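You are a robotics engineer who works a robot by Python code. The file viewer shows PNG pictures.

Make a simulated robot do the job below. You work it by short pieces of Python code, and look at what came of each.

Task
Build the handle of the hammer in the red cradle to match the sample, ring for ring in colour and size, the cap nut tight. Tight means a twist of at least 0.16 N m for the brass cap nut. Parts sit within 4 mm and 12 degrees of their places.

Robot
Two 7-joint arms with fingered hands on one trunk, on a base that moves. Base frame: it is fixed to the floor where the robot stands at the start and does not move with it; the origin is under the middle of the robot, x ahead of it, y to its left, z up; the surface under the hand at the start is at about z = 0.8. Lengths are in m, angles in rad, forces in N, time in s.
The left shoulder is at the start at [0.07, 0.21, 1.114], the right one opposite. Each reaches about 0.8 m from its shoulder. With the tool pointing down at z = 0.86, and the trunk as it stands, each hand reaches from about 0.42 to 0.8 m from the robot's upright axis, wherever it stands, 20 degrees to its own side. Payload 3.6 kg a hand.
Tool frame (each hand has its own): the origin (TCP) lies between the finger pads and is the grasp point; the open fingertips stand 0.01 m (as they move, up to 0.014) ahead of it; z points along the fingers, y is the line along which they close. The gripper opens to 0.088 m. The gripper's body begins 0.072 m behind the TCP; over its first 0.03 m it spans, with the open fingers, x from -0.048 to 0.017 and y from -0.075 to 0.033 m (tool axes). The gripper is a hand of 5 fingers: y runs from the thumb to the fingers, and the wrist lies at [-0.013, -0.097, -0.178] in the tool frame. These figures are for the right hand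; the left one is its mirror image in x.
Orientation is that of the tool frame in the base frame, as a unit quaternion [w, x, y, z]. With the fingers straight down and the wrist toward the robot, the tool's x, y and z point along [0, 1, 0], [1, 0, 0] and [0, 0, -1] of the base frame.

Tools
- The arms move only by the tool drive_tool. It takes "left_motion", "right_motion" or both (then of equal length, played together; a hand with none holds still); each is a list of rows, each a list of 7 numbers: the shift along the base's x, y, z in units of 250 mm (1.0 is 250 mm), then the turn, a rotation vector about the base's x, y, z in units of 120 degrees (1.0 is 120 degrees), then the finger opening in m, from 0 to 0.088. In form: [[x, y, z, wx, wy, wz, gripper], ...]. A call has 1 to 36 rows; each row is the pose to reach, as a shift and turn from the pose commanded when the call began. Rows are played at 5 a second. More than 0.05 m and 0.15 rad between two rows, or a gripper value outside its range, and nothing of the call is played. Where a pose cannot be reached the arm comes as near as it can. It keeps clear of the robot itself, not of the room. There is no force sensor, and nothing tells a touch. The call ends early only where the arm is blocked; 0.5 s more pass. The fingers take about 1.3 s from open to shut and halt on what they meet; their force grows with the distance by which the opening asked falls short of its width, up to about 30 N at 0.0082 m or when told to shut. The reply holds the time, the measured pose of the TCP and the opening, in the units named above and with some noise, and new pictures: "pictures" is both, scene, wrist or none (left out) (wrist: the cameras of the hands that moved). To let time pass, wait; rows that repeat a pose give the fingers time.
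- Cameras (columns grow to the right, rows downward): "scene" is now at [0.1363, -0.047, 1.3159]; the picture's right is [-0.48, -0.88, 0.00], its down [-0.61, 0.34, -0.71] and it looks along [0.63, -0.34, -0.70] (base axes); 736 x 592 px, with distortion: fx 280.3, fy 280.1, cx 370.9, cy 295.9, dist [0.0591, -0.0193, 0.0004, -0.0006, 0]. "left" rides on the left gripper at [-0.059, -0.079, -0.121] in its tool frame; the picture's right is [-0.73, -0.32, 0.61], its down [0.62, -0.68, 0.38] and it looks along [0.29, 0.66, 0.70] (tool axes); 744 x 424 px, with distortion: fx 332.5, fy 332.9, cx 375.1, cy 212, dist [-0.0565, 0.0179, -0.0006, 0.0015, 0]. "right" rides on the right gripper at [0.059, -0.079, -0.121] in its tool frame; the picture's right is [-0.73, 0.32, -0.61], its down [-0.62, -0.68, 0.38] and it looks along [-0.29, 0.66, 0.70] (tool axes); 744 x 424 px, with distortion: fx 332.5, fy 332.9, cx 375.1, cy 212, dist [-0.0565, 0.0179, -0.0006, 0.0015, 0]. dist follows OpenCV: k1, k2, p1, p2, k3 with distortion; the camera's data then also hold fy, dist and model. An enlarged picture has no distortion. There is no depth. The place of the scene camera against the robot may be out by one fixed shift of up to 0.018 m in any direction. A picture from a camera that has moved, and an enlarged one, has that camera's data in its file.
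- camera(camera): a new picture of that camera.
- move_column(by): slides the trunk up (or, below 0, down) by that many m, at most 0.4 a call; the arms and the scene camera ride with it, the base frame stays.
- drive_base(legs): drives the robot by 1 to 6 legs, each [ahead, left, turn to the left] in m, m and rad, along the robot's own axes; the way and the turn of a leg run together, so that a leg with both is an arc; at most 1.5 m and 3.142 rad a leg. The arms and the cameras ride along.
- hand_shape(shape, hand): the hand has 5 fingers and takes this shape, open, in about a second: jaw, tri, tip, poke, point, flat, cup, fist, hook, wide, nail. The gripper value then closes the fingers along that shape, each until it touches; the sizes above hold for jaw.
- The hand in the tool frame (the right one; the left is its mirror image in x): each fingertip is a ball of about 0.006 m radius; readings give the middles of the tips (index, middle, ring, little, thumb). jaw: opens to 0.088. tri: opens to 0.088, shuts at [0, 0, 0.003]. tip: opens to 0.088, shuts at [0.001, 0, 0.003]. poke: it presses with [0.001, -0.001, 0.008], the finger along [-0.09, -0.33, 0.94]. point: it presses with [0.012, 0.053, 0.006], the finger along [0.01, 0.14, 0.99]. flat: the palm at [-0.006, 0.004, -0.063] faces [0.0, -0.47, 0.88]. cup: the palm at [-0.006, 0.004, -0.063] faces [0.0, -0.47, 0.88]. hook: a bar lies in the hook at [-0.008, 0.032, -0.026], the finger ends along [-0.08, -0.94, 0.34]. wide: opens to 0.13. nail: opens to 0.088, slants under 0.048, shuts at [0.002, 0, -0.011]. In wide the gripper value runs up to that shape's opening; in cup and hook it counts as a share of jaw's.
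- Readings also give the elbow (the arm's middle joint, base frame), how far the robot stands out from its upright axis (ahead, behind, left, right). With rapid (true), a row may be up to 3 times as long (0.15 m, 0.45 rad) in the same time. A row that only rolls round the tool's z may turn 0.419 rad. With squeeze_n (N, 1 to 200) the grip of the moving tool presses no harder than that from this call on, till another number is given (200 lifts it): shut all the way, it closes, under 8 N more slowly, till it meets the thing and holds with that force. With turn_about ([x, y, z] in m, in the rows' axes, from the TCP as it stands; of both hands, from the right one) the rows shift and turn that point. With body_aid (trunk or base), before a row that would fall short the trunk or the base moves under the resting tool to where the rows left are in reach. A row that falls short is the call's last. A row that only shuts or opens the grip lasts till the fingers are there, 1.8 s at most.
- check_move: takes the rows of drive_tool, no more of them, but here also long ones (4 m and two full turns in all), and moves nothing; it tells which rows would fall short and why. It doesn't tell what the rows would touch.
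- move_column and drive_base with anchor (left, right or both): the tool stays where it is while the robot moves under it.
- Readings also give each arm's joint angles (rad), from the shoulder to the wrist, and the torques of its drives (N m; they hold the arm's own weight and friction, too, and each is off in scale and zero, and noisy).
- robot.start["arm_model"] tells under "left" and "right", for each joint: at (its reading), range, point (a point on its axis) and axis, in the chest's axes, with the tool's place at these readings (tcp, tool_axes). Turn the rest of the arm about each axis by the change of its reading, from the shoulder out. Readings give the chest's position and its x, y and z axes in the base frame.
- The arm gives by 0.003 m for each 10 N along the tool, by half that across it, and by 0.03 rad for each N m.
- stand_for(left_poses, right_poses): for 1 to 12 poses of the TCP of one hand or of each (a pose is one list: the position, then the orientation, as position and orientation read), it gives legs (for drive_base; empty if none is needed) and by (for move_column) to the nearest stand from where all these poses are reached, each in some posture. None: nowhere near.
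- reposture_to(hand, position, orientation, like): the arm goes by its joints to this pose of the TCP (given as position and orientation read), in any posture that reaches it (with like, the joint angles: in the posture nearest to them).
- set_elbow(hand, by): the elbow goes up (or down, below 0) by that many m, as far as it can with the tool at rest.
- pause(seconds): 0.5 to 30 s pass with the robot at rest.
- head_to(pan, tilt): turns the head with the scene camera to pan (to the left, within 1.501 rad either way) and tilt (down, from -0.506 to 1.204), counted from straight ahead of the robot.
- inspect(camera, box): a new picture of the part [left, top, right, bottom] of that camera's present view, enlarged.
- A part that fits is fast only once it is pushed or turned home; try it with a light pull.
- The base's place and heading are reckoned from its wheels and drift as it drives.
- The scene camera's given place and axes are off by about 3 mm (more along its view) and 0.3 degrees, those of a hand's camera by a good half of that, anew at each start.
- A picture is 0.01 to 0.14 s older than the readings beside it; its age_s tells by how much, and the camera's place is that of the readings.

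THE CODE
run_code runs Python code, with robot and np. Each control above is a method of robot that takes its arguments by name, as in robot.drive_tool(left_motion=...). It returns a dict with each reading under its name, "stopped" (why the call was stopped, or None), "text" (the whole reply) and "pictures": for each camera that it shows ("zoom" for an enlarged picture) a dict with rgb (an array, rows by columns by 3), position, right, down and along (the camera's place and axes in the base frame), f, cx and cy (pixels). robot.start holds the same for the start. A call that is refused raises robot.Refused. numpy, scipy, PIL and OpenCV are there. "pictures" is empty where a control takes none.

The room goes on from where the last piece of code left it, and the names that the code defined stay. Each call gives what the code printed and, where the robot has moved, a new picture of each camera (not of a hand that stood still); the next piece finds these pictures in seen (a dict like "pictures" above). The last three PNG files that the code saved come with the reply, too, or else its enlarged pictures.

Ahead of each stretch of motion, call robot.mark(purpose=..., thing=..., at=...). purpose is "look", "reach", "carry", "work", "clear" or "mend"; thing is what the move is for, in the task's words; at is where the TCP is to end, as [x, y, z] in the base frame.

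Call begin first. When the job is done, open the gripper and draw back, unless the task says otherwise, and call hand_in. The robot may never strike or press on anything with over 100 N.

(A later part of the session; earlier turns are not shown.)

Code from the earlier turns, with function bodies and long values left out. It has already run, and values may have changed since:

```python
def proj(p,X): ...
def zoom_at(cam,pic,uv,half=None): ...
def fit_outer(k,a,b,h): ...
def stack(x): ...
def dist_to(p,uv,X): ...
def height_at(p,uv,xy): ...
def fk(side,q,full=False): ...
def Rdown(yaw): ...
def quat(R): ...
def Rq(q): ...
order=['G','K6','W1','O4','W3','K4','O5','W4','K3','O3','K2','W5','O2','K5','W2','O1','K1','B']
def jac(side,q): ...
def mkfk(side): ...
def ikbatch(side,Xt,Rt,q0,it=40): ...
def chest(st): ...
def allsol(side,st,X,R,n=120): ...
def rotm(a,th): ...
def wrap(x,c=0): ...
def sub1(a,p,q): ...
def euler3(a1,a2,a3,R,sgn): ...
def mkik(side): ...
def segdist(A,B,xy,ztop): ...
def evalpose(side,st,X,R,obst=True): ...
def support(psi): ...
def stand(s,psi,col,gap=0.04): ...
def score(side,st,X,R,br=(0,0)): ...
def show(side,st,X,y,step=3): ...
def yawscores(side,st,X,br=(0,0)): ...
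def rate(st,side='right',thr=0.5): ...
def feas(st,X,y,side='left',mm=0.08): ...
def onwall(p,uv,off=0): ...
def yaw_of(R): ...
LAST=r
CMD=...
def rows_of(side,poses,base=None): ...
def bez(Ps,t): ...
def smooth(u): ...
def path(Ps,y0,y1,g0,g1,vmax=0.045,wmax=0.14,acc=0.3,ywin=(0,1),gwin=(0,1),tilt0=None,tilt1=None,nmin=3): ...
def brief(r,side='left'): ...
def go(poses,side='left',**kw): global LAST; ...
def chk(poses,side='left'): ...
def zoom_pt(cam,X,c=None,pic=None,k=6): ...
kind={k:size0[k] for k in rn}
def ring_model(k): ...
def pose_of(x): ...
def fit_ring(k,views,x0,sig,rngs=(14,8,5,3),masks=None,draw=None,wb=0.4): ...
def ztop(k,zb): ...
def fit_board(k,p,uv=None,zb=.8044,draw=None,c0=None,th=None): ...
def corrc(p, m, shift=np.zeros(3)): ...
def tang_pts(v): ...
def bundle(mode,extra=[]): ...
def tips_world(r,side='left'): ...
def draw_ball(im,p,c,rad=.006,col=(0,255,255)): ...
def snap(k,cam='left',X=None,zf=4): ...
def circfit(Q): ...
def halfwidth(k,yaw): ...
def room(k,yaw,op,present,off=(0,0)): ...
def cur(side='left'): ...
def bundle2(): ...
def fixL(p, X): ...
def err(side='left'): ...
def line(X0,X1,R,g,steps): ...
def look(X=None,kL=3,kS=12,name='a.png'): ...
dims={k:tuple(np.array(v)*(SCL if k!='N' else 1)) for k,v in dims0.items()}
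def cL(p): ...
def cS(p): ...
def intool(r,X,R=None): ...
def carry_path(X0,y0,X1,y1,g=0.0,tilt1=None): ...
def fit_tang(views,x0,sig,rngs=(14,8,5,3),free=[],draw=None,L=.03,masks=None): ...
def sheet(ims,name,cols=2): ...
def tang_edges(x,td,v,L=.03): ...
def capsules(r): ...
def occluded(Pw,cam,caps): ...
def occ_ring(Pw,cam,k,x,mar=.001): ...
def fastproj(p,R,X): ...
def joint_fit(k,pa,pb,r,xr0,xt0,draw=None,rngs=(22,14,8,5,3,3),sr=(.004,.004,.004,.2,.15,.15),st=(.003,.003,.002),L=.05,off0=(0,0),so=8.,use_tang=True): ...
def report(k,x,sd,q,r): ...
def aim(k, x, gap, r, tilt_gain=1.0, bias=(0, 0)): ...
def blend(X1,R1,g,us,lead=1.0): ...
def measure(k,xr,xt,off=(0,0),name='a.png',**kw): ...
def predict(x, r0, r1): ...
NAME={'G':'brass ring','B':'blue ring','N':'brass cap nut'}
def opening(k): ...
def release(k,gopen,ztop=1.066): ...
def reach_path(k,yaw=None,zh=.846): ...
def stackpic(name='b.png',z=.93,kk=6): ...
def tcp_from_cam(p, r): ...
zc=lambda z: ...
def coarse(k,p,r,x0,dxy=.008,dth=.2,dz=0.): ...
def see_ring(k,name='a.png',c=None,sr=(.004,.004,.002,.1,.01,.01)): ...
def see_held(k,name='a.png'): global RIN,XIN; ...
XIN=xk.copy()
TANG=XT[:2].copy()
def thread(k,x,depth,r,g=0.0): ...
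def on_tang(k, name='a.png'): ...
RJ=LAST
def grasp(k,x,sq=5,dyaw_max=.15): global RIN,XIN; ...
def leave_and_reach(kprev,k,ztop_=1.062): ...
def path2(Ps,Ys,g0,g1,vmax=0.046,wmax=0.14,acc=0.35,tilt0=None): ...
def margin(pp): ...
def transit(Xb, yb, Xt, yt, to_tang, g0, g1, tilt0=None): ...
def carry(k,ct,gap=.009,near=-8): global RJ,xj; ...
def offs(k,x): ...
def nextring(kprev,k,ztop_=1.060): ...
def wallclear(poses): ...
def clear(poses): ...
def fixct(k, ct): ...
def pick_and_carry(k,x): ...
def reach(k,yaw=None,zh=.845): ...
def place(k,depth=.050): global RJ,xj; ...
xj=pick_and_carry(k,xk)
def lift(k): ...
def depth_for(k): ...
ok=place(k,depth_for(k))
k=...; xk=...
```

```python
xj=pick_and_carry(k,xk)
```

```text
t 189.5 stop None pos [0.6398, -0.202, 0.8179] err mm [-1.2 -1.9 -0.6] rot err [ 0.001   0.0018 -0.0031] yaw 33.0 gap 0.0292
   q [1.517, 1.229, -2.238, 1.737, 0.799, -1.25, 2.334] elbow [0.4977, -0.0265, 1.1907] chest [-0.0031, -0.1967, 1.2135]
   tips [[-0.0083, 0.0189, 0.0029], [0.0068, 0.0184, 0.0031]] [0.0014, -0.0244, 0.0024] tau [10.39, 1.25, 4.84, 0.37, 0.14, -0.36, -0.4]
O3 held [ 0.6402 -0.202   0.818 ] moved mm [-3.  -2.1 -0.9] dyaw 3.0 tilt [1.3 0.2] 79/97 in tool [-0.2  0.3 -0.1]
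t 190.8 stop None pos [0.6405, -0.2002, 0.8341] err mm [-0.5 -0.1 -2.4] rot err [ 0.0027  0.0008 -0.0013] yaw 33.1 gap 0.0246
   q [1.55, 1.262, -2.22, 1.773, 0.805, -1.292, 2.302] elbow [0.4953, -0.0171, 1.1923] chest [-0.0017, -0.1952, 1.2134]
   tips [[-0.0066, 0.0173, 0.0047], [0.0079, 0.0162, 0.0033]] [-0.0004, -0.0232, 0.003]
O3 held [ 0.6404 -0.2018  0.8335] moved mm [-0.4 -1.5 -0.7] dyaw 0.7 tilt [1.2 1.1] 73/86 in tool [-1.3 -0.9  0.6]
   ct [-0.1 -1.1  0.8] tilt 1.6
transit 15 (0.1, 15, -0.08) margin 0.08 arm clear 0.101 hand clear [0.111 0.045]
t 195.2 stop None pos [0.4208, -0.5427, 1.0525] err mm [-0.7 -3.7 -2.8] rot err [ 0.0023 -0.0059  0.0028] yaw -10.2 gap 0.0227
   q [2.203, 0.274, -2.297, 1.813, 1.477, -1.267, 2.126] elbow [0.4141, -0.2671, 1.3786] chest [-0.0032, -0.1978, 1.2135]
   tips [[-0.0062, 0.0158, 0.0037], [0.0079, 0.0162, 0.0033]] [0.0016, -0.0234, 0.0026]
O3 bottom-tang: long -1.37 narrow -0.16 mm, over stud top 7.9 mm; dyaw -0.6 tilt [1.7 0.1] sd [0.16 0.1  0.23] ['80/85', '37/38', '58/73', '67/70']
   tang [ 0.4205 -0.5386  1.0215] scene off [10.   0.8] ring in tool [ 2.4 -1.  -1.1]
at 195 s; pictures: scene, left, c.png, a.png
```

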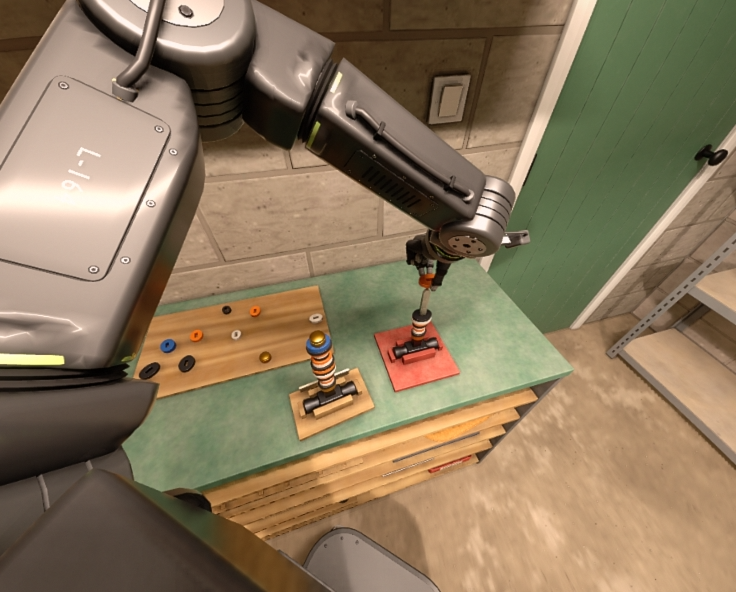

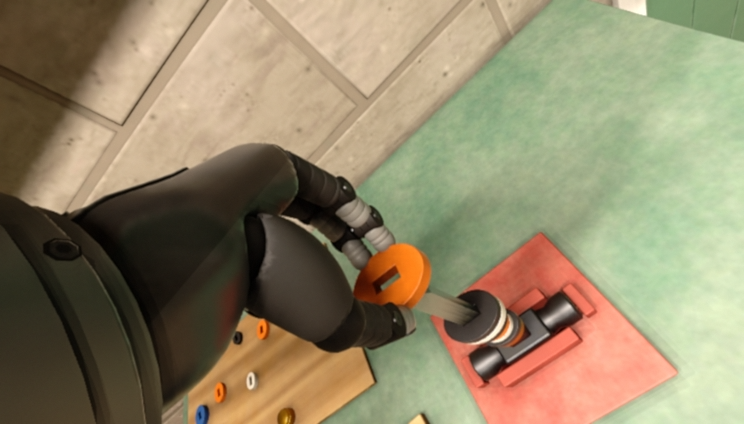

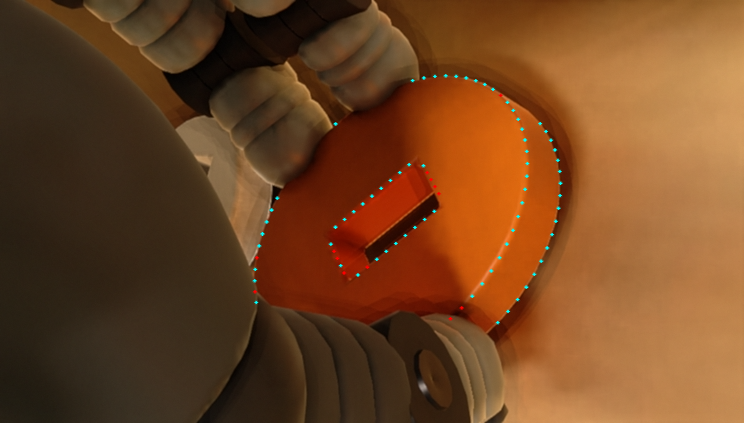

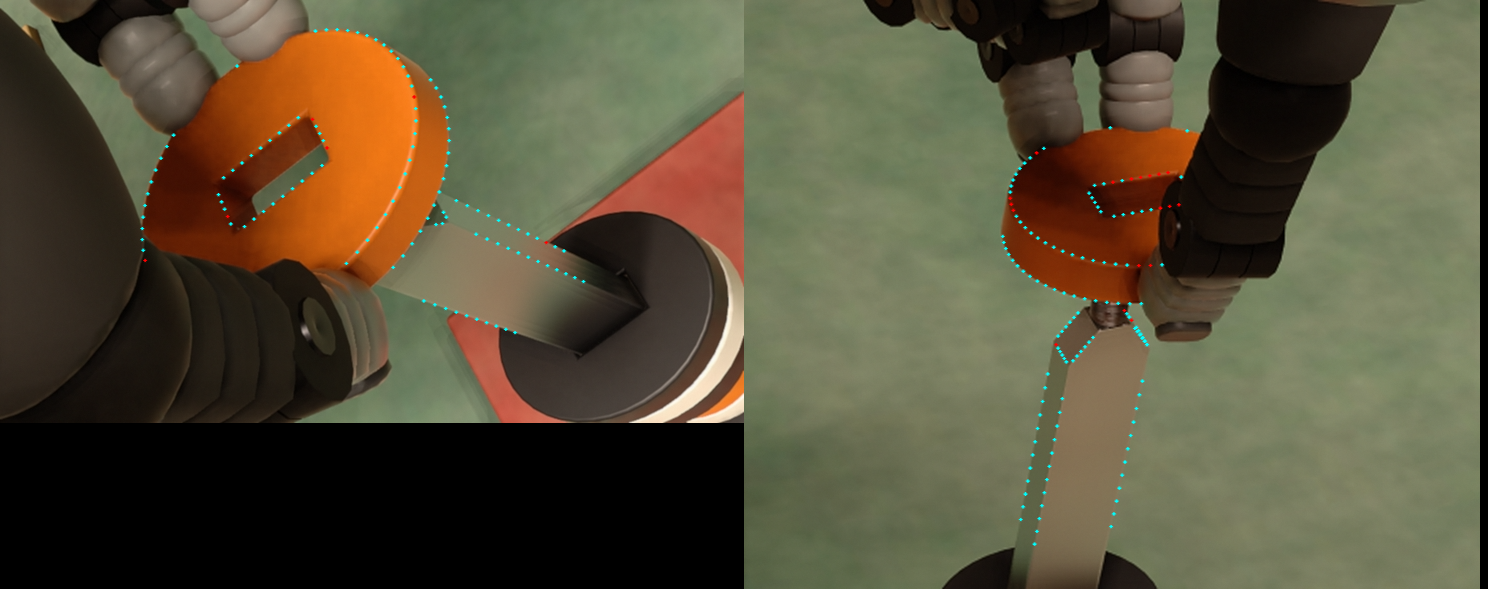

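```python
ok=place(k,depth_for(k)); print(ok)
if ok: kp,k=k,'K2'; xk=nextring(kp,k)
```

```text
t 197.7 stop None pos [0.4222, -0.5387, 0.9958] err mm [ 0.4 -1.1 -1.5] rot err [-0.0002 -0.0028 -0.0011] yaw -9.8 gap 0.0228
   q [2.098, 0.241, -2.354, 1.82, 1.372, -1.218, 2.244] elbow [0.4189, -0.2894, 1.3508] chest [-0.003, -0.1981, 1.2135]
   tips [[-0.0074, 0.0174, 0.0035], [0.0079, 0.0162, 0.0033]] [-0.0001, -0.0231, 0.0029] dtau [-1.21  0.07 -1.3   1.32  0.39 -0.36 -0.06]
O3 bottom-tang: long 1.96 narrow -1.64 mm, over stud top -45.3 mm; dyaw 12.9 tilt [0.8 0. ] sd [0.25 0.13 0.36] ['46/76', '62/66', '54/77', '53/63']
   tang [ 0.4201 -0.5394  1.02  ] scene off [ 3.4 -2.1] ring in tool [ 0.7 -3.6 -3.1]
True
t 200.1 stop None pos [0.4232, -0.5404, 1.0582] err mm [ 1.4 -2.8 -1.8] rot err [-0.0002 -0.0028  0.0018] yaw -9.7 gap 0.0436
   q [2.215, 0.286, -2.292, 1.817, 1.487, -1.279, 2.117] elbow [0.4173, -0.2664, 1.3795] chest [-0.0034, -0.1982, 1.2132]
transit 18 (0, 0, 0) margin 0.19 arm clear 0.148 hand clear [0.069 0.026]
t 204.9 stop None pos [0.6103, -0.0413, 0.8435] err mm [ 0.6 -1.4 -1.5] rot err [ 0.0027  0.0078 -0.0012] yaw -100.9 gap 0.0436
   q [2.175, 1.948, -2.512, 1.328, 2.15, -1.14, -1.672] elbow [0.386, 0.125, 1.1387] chest [-0.0021, -0.1957, 1.2134]
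K2 seen [ 0.6107 -0.0412  0.8183] vs plan mm [ 1.6  1.6 -1.1] dyaw 0.3 tilt [0.1 0. ] 104/111 in tool [ 0.6 -0.1 25.2]
at 205 s; pictures: scene, left, c.png, a.png, b.png
```

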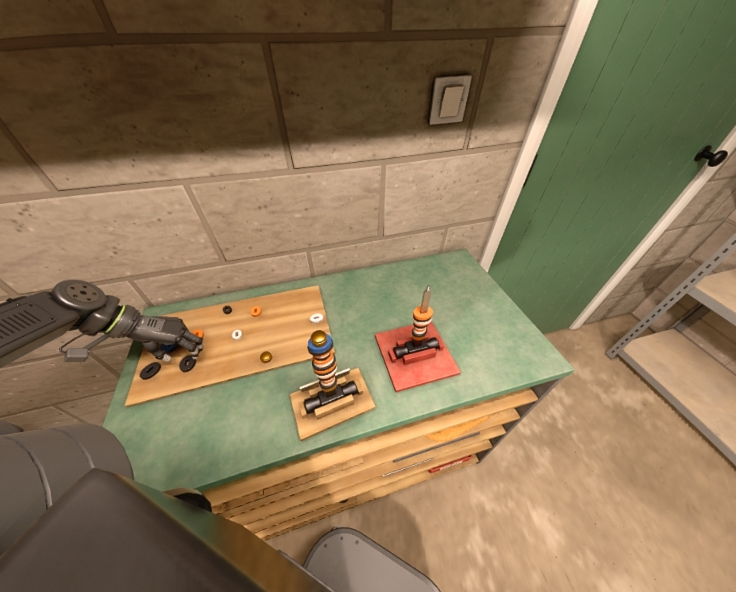

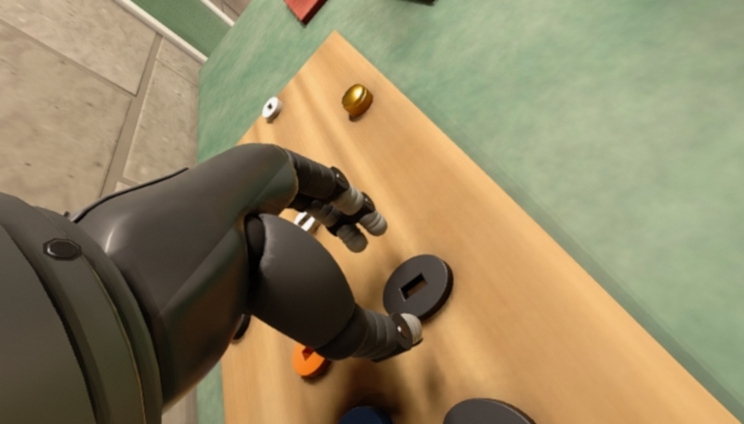

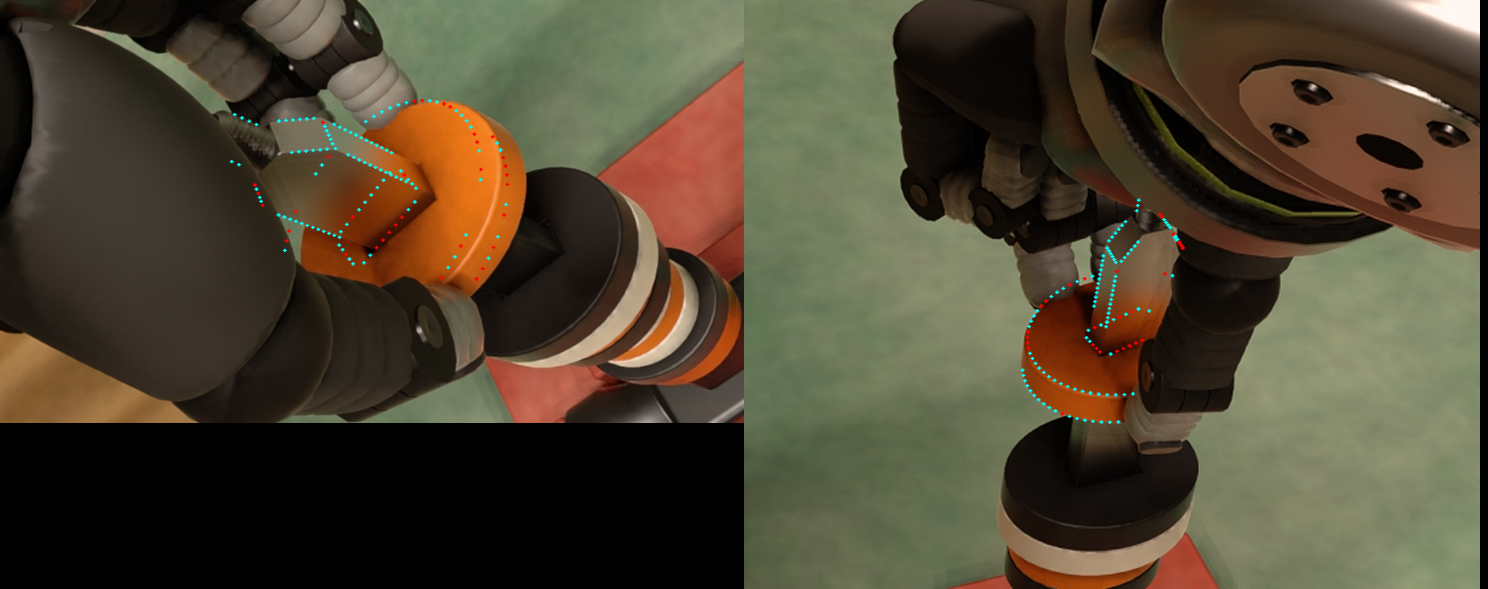

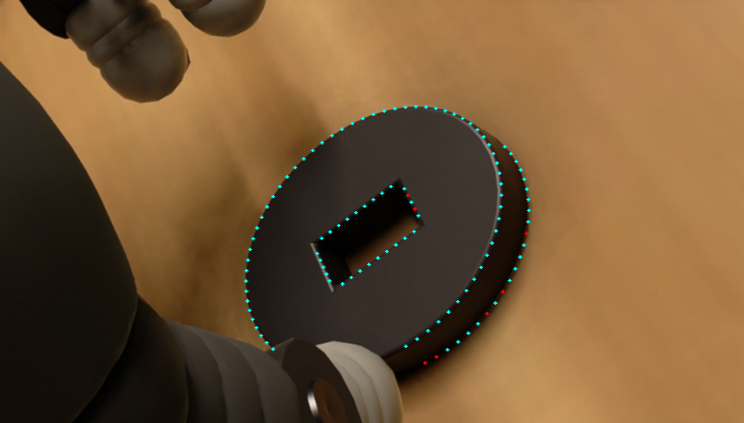

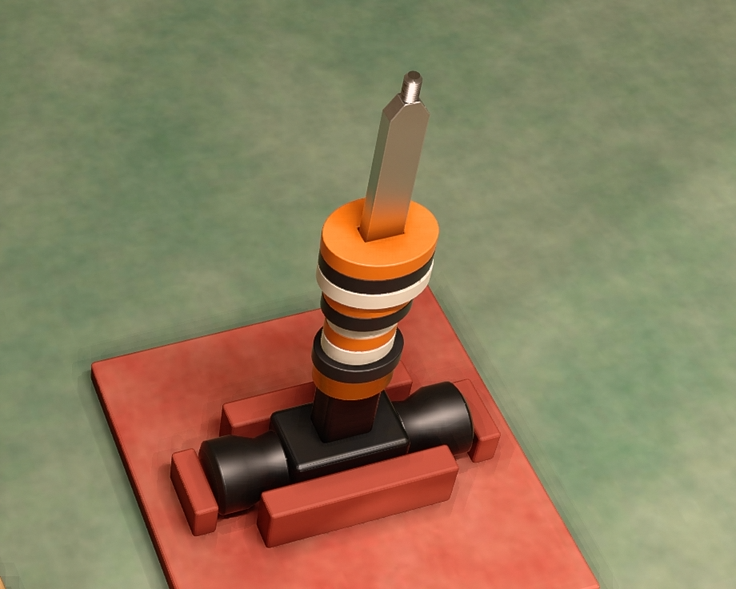

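```python
xj=pick_and_carry(k,xk)
```

```text
t 207.1 stop None pos [0.6105, -0.0414, 0.8183] err mm [ 1.2 -1.7 -1.5] rot err [-0.0038  0.0024 -0.005 ] yaw -100.8 gap 0.0271
   q [1.847, 1.738, -2.576, 1.265, 2.615, -0.935, -1.95] elbow [0.4177, 0.1041, 1.1825] chest [-0.0026, -0.196, 1.2149]
   tips [[-0.0079, 0.0203, 0.0045], [0.0072, 0.0194, 0.0036]] [-0.0001, -0.0214, 0.0029] tau [3.34, -2.96, 4.34, -0.48, 0.37, -0.03, -0.42]
K2 held [ 0.6099 -0.0421  0.8181] moved mm [-0.8 -0.9 -0.3] dyaw 1.2 tilt [ 0.  -0.2] 88/89 in tool [-0.5  0.8  0.2]
t 208.5 stop None pos [0.6099, -0.041, 0.8362] err mm [ 0.6 -1.3 -1.6] rot err [-0.002   0.0002 -0.005 ] yaw -100.8 gap 0.0251
   q [1.792, 1.796, -2.426, 1.318, 2.496, -0.972, -1.859] elbow [0.4085, 0.1142, 1.1829] chest [-0.0023, -0.1956, 1.2148]
   tips [[-0.0073, 0.0178, 0.0048], [0.0067, 0.0179, 0.0028]] [-0.0001, -0.0214, 0.0029]
K2 held [ 0.6092 -0.0401  0.8363] moved mm [-0.1  1.5  0.2] dyaw -0.7 tilt [0.1 0.2] 83/85 in tool [-0.8 -0.7 -0.1]
   ct [-0.1 -0.4  0.5] tilt 0.3
transit 18 (0, 0, 0) margin 0.19 arm clear 0.145 hand clear [0.06 0.05]
t 213.4 stop None pos [0.422, -0.5391, 1.0542] err mm [ 1.4 -0.2 -1. ] rot err [ 0.0011 -0.0043 -0.0011] yaw -7.3 gap 0.0266
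   q [2.194, 0.276, -2.281, 1.806, 1.492, -1.309, 2.155] elbow [0.4142, -0.2724, 1.3691] chest [-0.0035, -0.1994, 1.2125]
   tips [[-0.0075, 0.0173, 0.0036], [0.0062, 0.0168, 0.003]] [-0.0008, -0.0225, 0.0022]
K2 bottom-tang: long 0.44 narrow 0.44 mm, over stud top 8.6 mm; dyaw 2.3 tilt [0.6 2.2] sd [0.15 0.09 0.2 ] ['70/82', '47/47', '62/77', '70/73']
   tang [ 0.4208 -0.5398  1.0214] scene off [4.2 3.8] ring in tool [-0.4 -0.4  0.1]
at 213 s; pictures: scene, left, c.png, a.png
```

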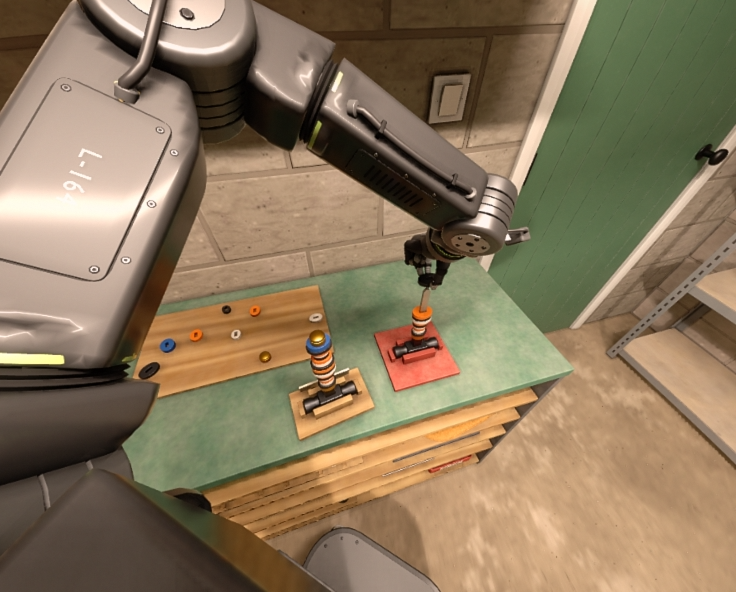

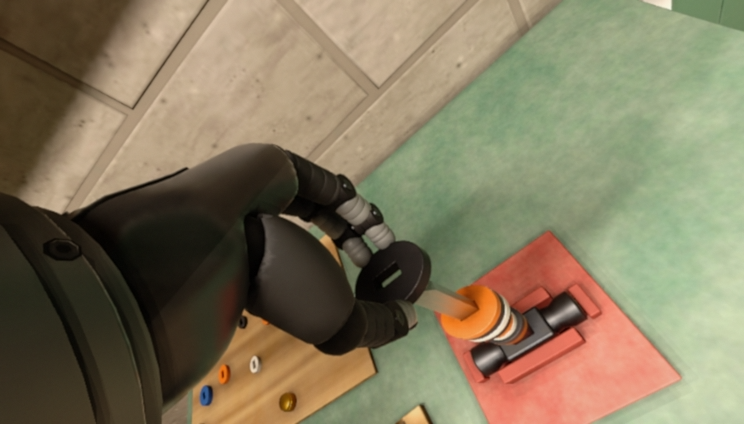

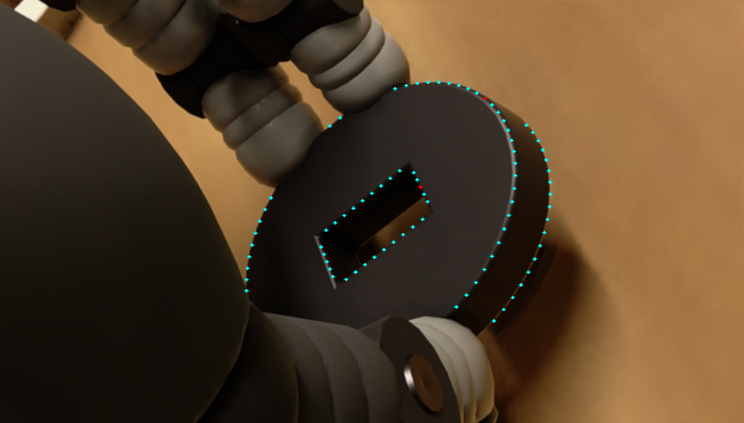

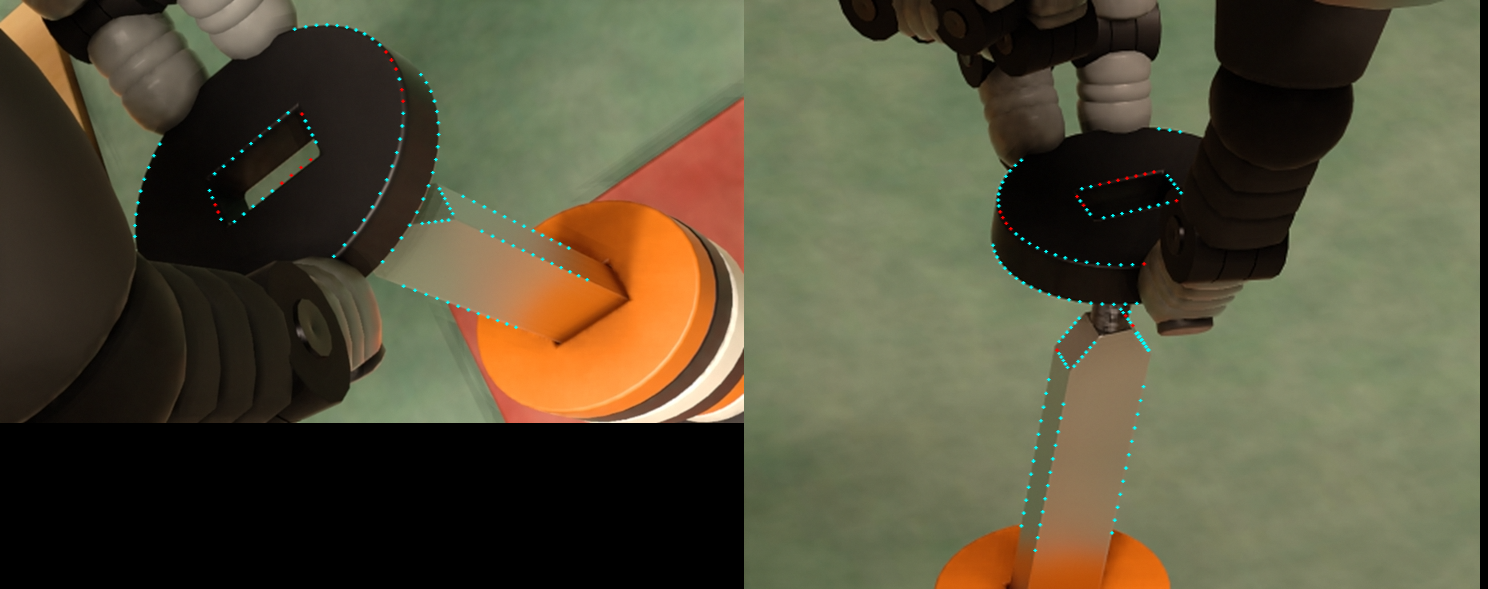

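```python
def stacktop(k): return .881+sum(dims[kind[o]][2] for o in order[:order.index(k)])
def measure(k,xr,xt,off=(0,0),name='a.png',**kw):
    Xc=np.r_[xt[:2],(xr[2]+xt[2])/2-.004]
    a=zoom_pt('left',Xc,None,None,4); ps=robot.camera(camera='scene')['pictures']['scene']
    b=zoom_at('scene',ps,proj(cS(ps),Xc),(736/24,592/24)); dr=[]
    x,sd,q=joint_fit(k,cL(a),cS(b),LAST,xr,np.array(xt),draw=dr,off0=off,L=float(np.clip(1.0214-stacktop(k),.002,.05)),**kw); report(k,x,sd,q,LAST); sheet(dr,name); return x
ok=place(k,depth_for(k)); print(ok)
if ok: kp,k=k,'W5'; xk=nextring(kp,k)
```

```text
t 215.7 stop None pos [0.4208, -0.5404, 0.9982] err mm [ 0.7 -1.1  1.6] rot err [-0.0028  0.0002 -0.0018] yaw -9.7 gap 0.0262
   q [2.086, 0.248, -2.337, 1.813, 1.368, -1.232, 2.243] elbow [0.4169, -0.287, 1.3431] chest [-0.0032, -0.1975, 1.2135]
   tips [[-0.0081, 0.0172, 0.0031], [0.0062, 0.0168, 0.003]] [-0.0014, -0.023, 0.0025] dtau [-0.79 -1.04  0.32  0.6  -0.06  0.36  0.08]
K2 bottom-tang: long -0.20 narrow -0.31 mm, over stud top -47.8 mm; dyaw -1.1 tilt [1.6 2.3] sd [0.21 0.12 0.31] ['69/82', '60/67', '69/76', '64/75']
   tang [ 0.4208 -0.5397  1.0218] scene off [4.  4.7] ring in tool [ 0.3 -0.  -0. ]
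True
t 218.4 stop None pos [0.4212, -0.5396, 1.0585] err mm [ 1.1 -0.3 -1.5] rot err [-0.0028  0.0002 -0.0018] yaw -9.7 gap 0.0428
   q [2.206, 0.288, -2.278, 1.815, 1.484, -1.29, 2.122] elbow [0.414, -0.2649, 1.3752] chest [-0.0038, -0.1981, 1.212]
transit 12 (0, 15, 0) margin 0.20 arm clear 0.052 hand clear [0.068 0.031]
t 222.0 stop None pos [0.619, -0.3481, 0.8444] err mm [ 0.7 -0.9 -0.6] rot err [-0.0029 -0.0027 -0.0019] yaw -3.5 gap 0.0381
   q [1.548, 1.031, -2.176, 1.749, 0.682, -1.1, 1.979] elbow [0.5081, -0.0872, 1.1907] chest [-0.0016, -0.1971, 1.213]
W5 seen [ 0.6197 -0.3495  0.8188] vs plan mm [ 1.9  0.7 -0.6] dyaw 0.2 tilt [0.2 0.1] 92/114 in tool [-1.3  0.7 25.6]
at 222 s; pictures: scene, left, c.png, a.png, b.png
```

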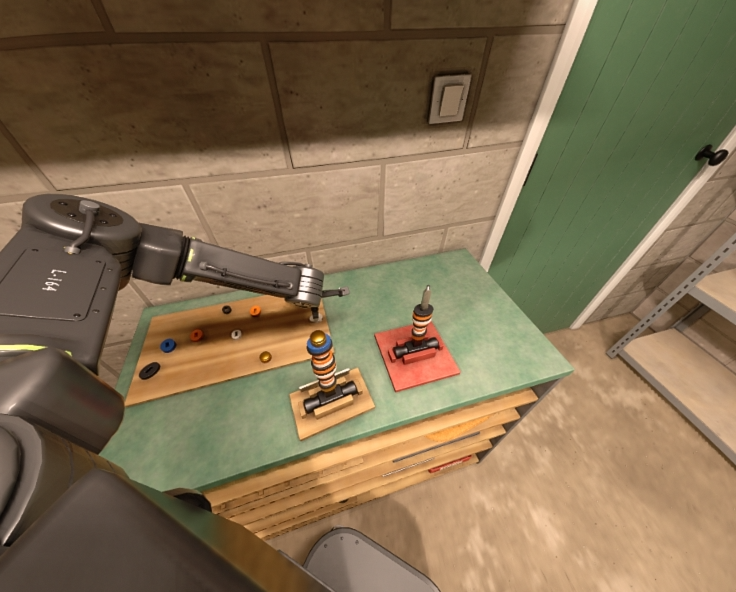

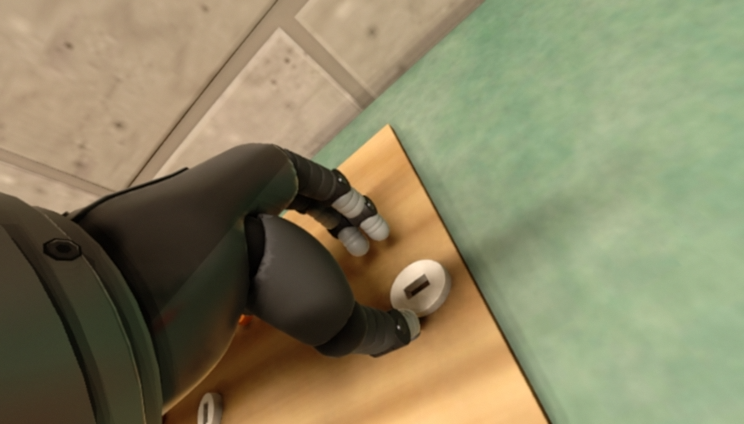

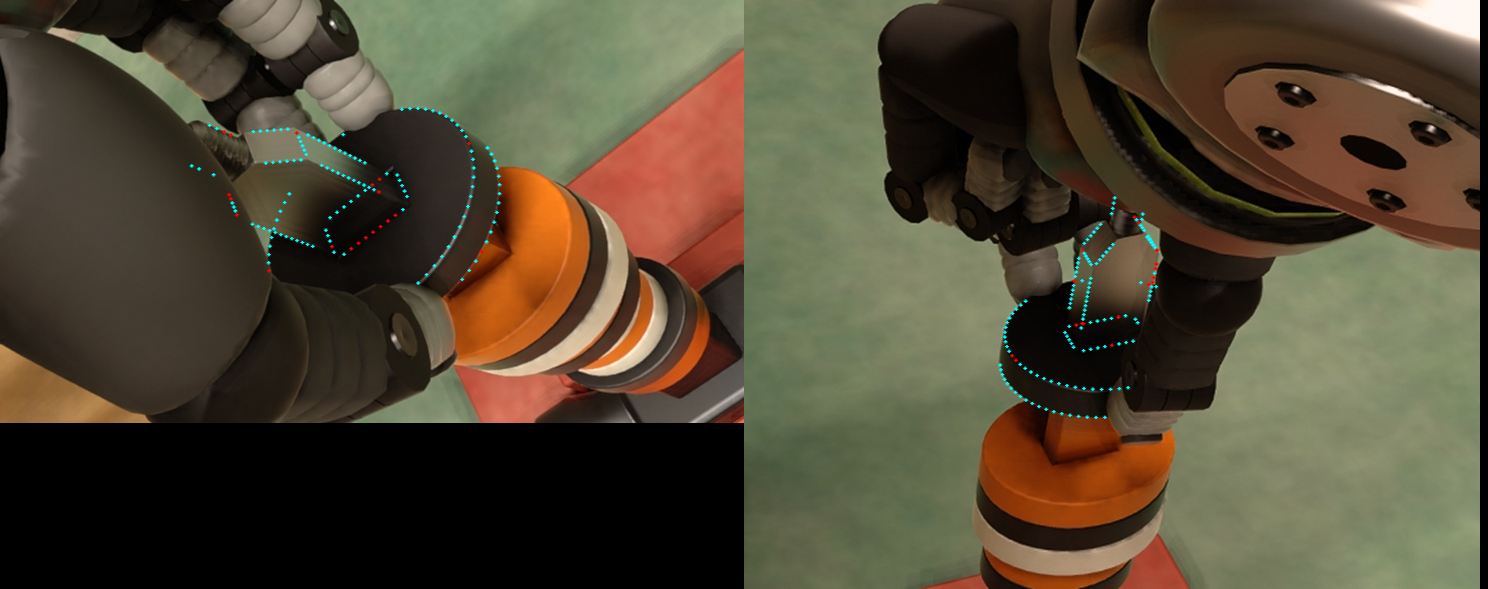

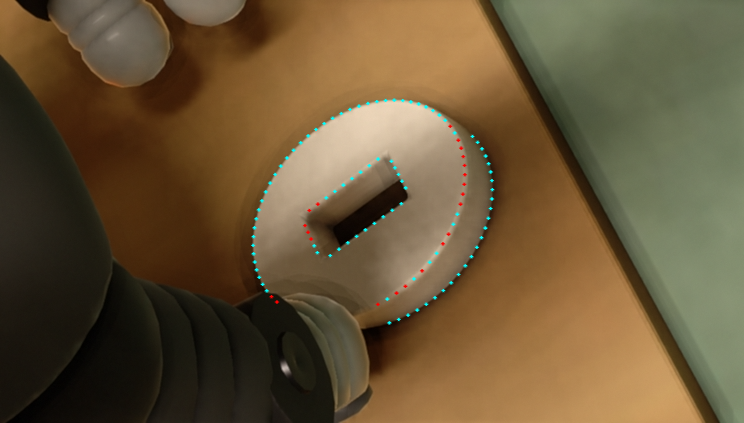

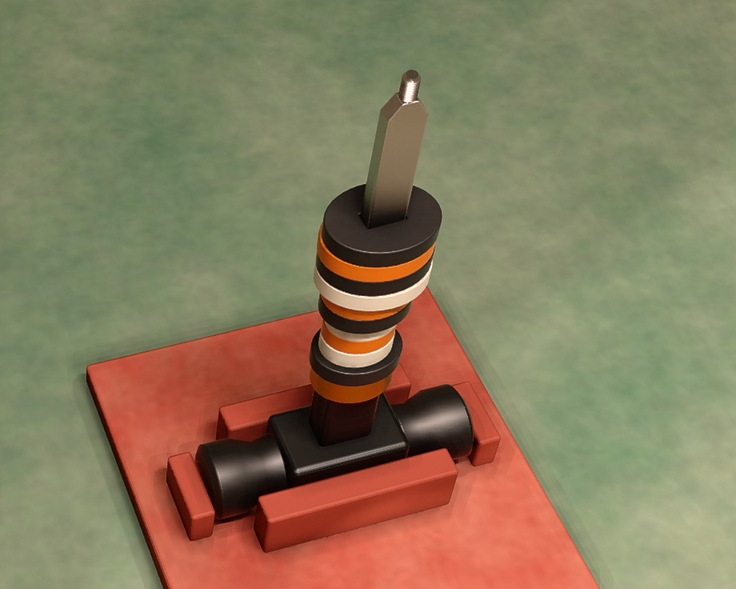

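```python
XT=np.array([.4201,-.5399,1.0214]); SOFF=np.array([2.,2.]); YAWC=np.radians(.4); ERRT=np.array([0.,-.0011,-.0012])
xj=pick_and_carry(k,xk)
```

```text
t 224.0 stop None pos [0.6174, -0.3495, 0.8183] err mm [-1.2 -0.7  0.3] rot err [-0.0015 -0.0014  0.0004] yaw -3.1 gap 0.0216
   q [1.475, 0.988, -2.166, 1.686, 0.653, -1.066, 2.025] elbow [0.5071, -0.1022, 1.1774] chest [-0.0034, -0.1965, 1.2134]
   tips [[-0.0074, 0.0152, 0.0046], [0.007, 0.0159, 0.0033]] [0.0005, -0.0218, 0.0035] tau [12.04, 0.65, 4.45, -0.07, 0.27, -0.14, -0.4]
W5 held [ 0.6172 -0.3489  0.8184] moved mm [-2.6  0.6 -0.4] dyaw 0.1 tilt [ 2.4 -1.2] 81/92 in tool [ 0.6 -0.3 -0.1]
t 225.5 stop None pos [0.6185, -0.3509, 0.8338] err mm [-0.1 -2.1 -2.2] rot err [ 0.0028 -0.0029  0.0032] yaw -2.9 gap 0.016
   q [1.508, 1.014, -2.154, 1.721, 0.672, -1.096, 1.993] elbow [0.5112, -0.0942, 1.1859] chest [-0.0029, -0.1984, 1.2134]
   tips [[-0.0072, 0.0141, 0.0039], [0.0081, 0.0133, 0.0038]] [-0.0002, -0.0207, 0.0029]
W5 held [ 0.619  -0.3479  0.8338] moved mm [ 0.7  2.4 -0. ] dyaw 0.6 tilt [2.8 0.6] 68/79 in tool [ 3.   0.4 -0. ]
   ct [ 0.1 -0.9  1.3] tilt 2.8
transit 13 (0, 15, 0) margin 0.18 arm clear 0.052 hand clear [0.068 0.053]
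t 229.4 stop None pos [0.4206, -0.5411, 1.0528] err mm [-1.3 -2.6 -3.1] rot err [-0.003  -0.0026  0.0014] yaw -7.9 gap 0.0173
   q [2.224, 0.253, -2.32, 1.81, 1.515, -1.262, 2.154] elbow [0.406, -0.2713, 1.3795] chest [-0.0033, -0.1983, 1.2124]
   tips [[-0.0065, 0.0133, 0.0042], [0.0081, 0.0133, 0.0038]] [0.0011, -0.0205, 0.0032]
W5 bottom-tang: long 1.56 narrow -0.75 mm, over stud top 8.1 mm; dyaw -1.0 tilt [2.1 2.4] sd [0.16 0.09 0.21] ['64/82', '48/49', '57/74', '70/75']
   tang [ 0.4208 -0.5398  1.0217] scene off [4.3 4.9] ring in tool [ 2.7 -0.4 -1.2]
at 229 s; pictures: scene, left, c.png, a.png
```

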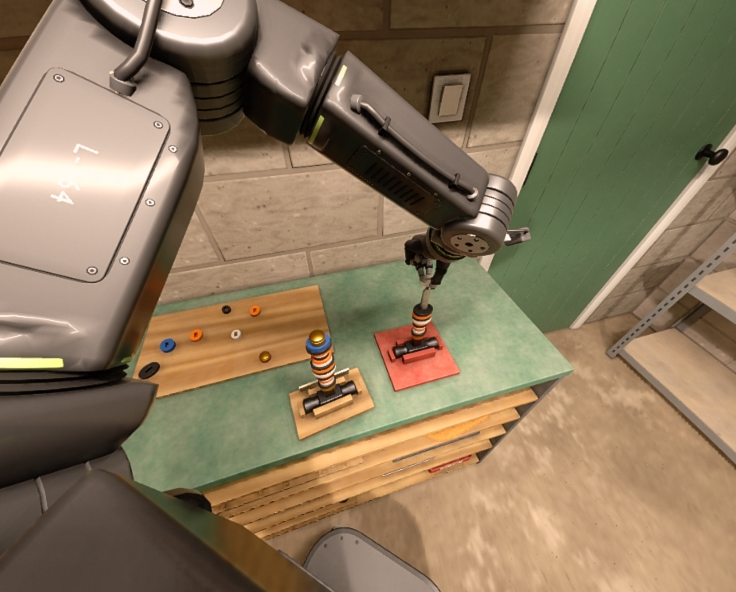

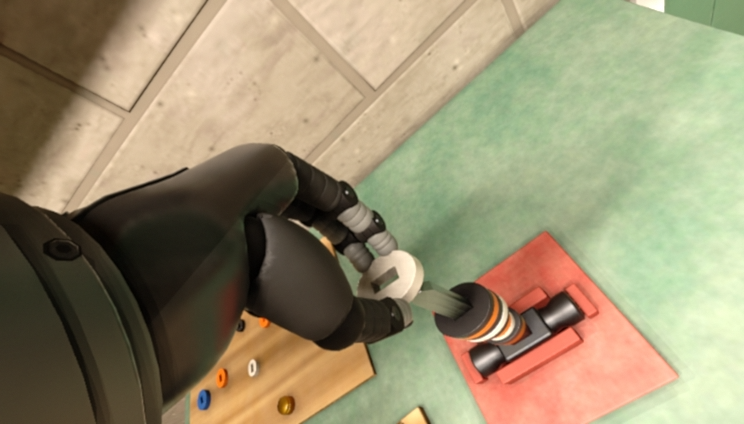

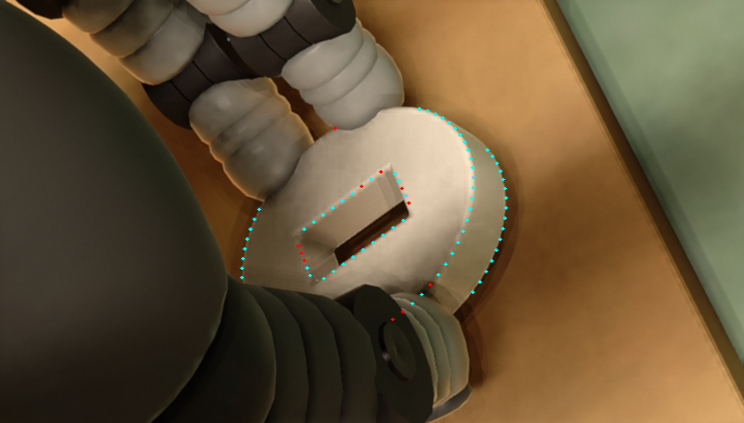

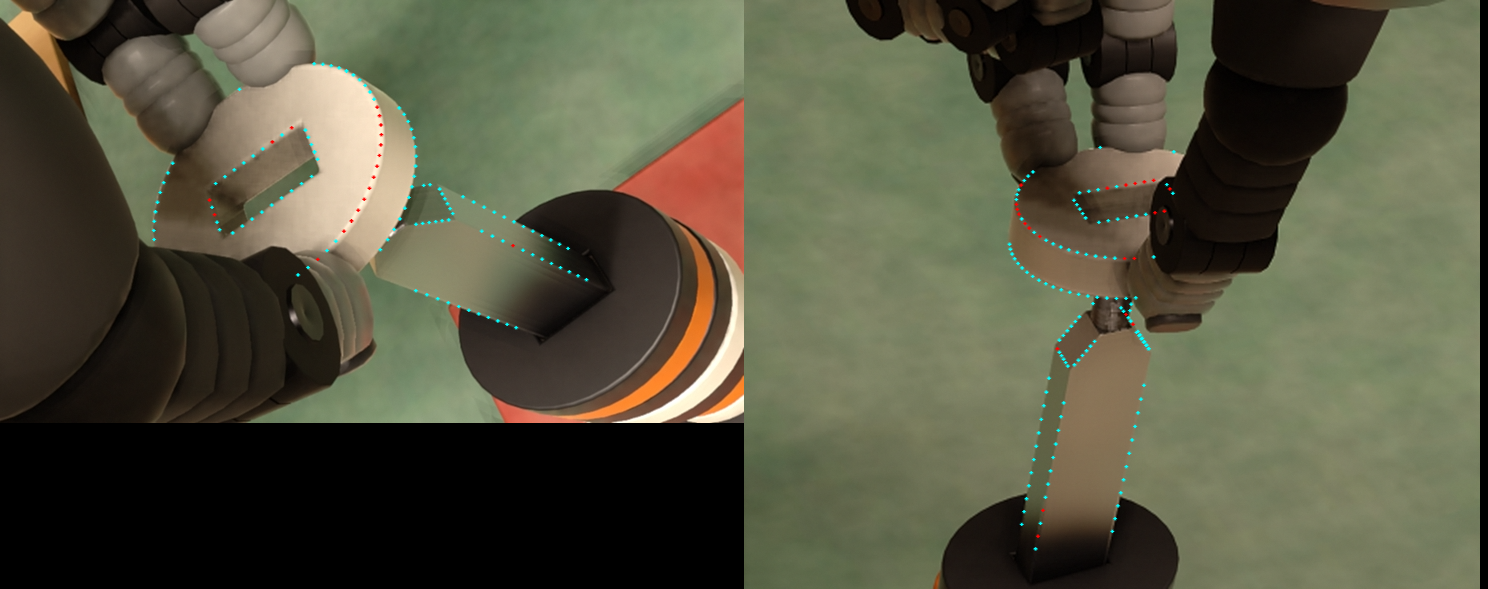

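```python
ok=place(k,depth_for(k)); print(ok)
if ok: kp,k=k,'O2'; xk=nextring(kp,k)
```

```text
t 231.9 stop None pos [0.4228, -0.5421, 0.9949] err mm [ 0.3 -1.9 -2.8] rot err [-0.0002 -0.0028 -0.0009] yaw -7.0 gap 0.0151
   q [2.105, 0.208, -2.375, 1.784, 1.424, -1.211, 2.264] elbow [0.408, -0.2951, 1.3492] chest [-0.0037, -0.1982, 1.2125]
   tips [[-0.0065, 0.0133, 0.0042], [0.0089, 0.0134, 0.0033]] [0.0004, -0.0218, 0.0028] dtau [-0.37 -0.59 -0.15 -0.5  -0.05 -0.12 -0.01]
W5 bottom-tang: long 0.19 narrow 0.21 mm, over stud top -49.8 mm; dyaw -0.3 tilt [ 3.4 -0.3] sd [0.21 0.11 0.33] ['68/74', '55/60', '62/71', '66/74']
   tang [ 0.4206 -0.5401  1.0216] scene off [1.4 2. ] ring in tool [ 1.5 -2.2 -1. ]
True
t 234.5 stop None pos [0.4222, -0.5422, 1.0572] err mm [-0.3 -2.  -2.8] rot err [-0.0002 -0.0028 -0.0009] yaw -7.0 gap 0.0374
   q [2.222, 0.248, -2.314, 1.789, 1.531, -1.276, 2.149] elbow [0.405, -0.2707, 1.3786] chest [-0.0037, -0.198, 1.2124]
transit 16 (0, 0, -0.08) margin 0.19 arm clear 0.130 hand clear [0.109 0.027]
t 239.0 stop None pos [0.7101, -0.2054, 0.8436] err mm [-0.4 -1.2 -1.4] rot err [-0.0036  0.0043 -0.0048] yaw -100.1 gap 0.0374
   q [1.223, 1.216, -1.852, 0.841, 2.679, -1.014, -1.731] elbow [0.4938, -0.0285, 1.1623] chest [-0.0027, -0.1971, 1.2129]
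O2 seen [ 0.7107 -0.2066  0.8186] vs plan mm [ 0.7  0.5 -0.8] dyaw -0.5 tilt [0. 0.] 108/112 in tool [ 0.9  1.  25. ]
at 239 s; pictures: scene, left, c.png, a.png, b.png
```

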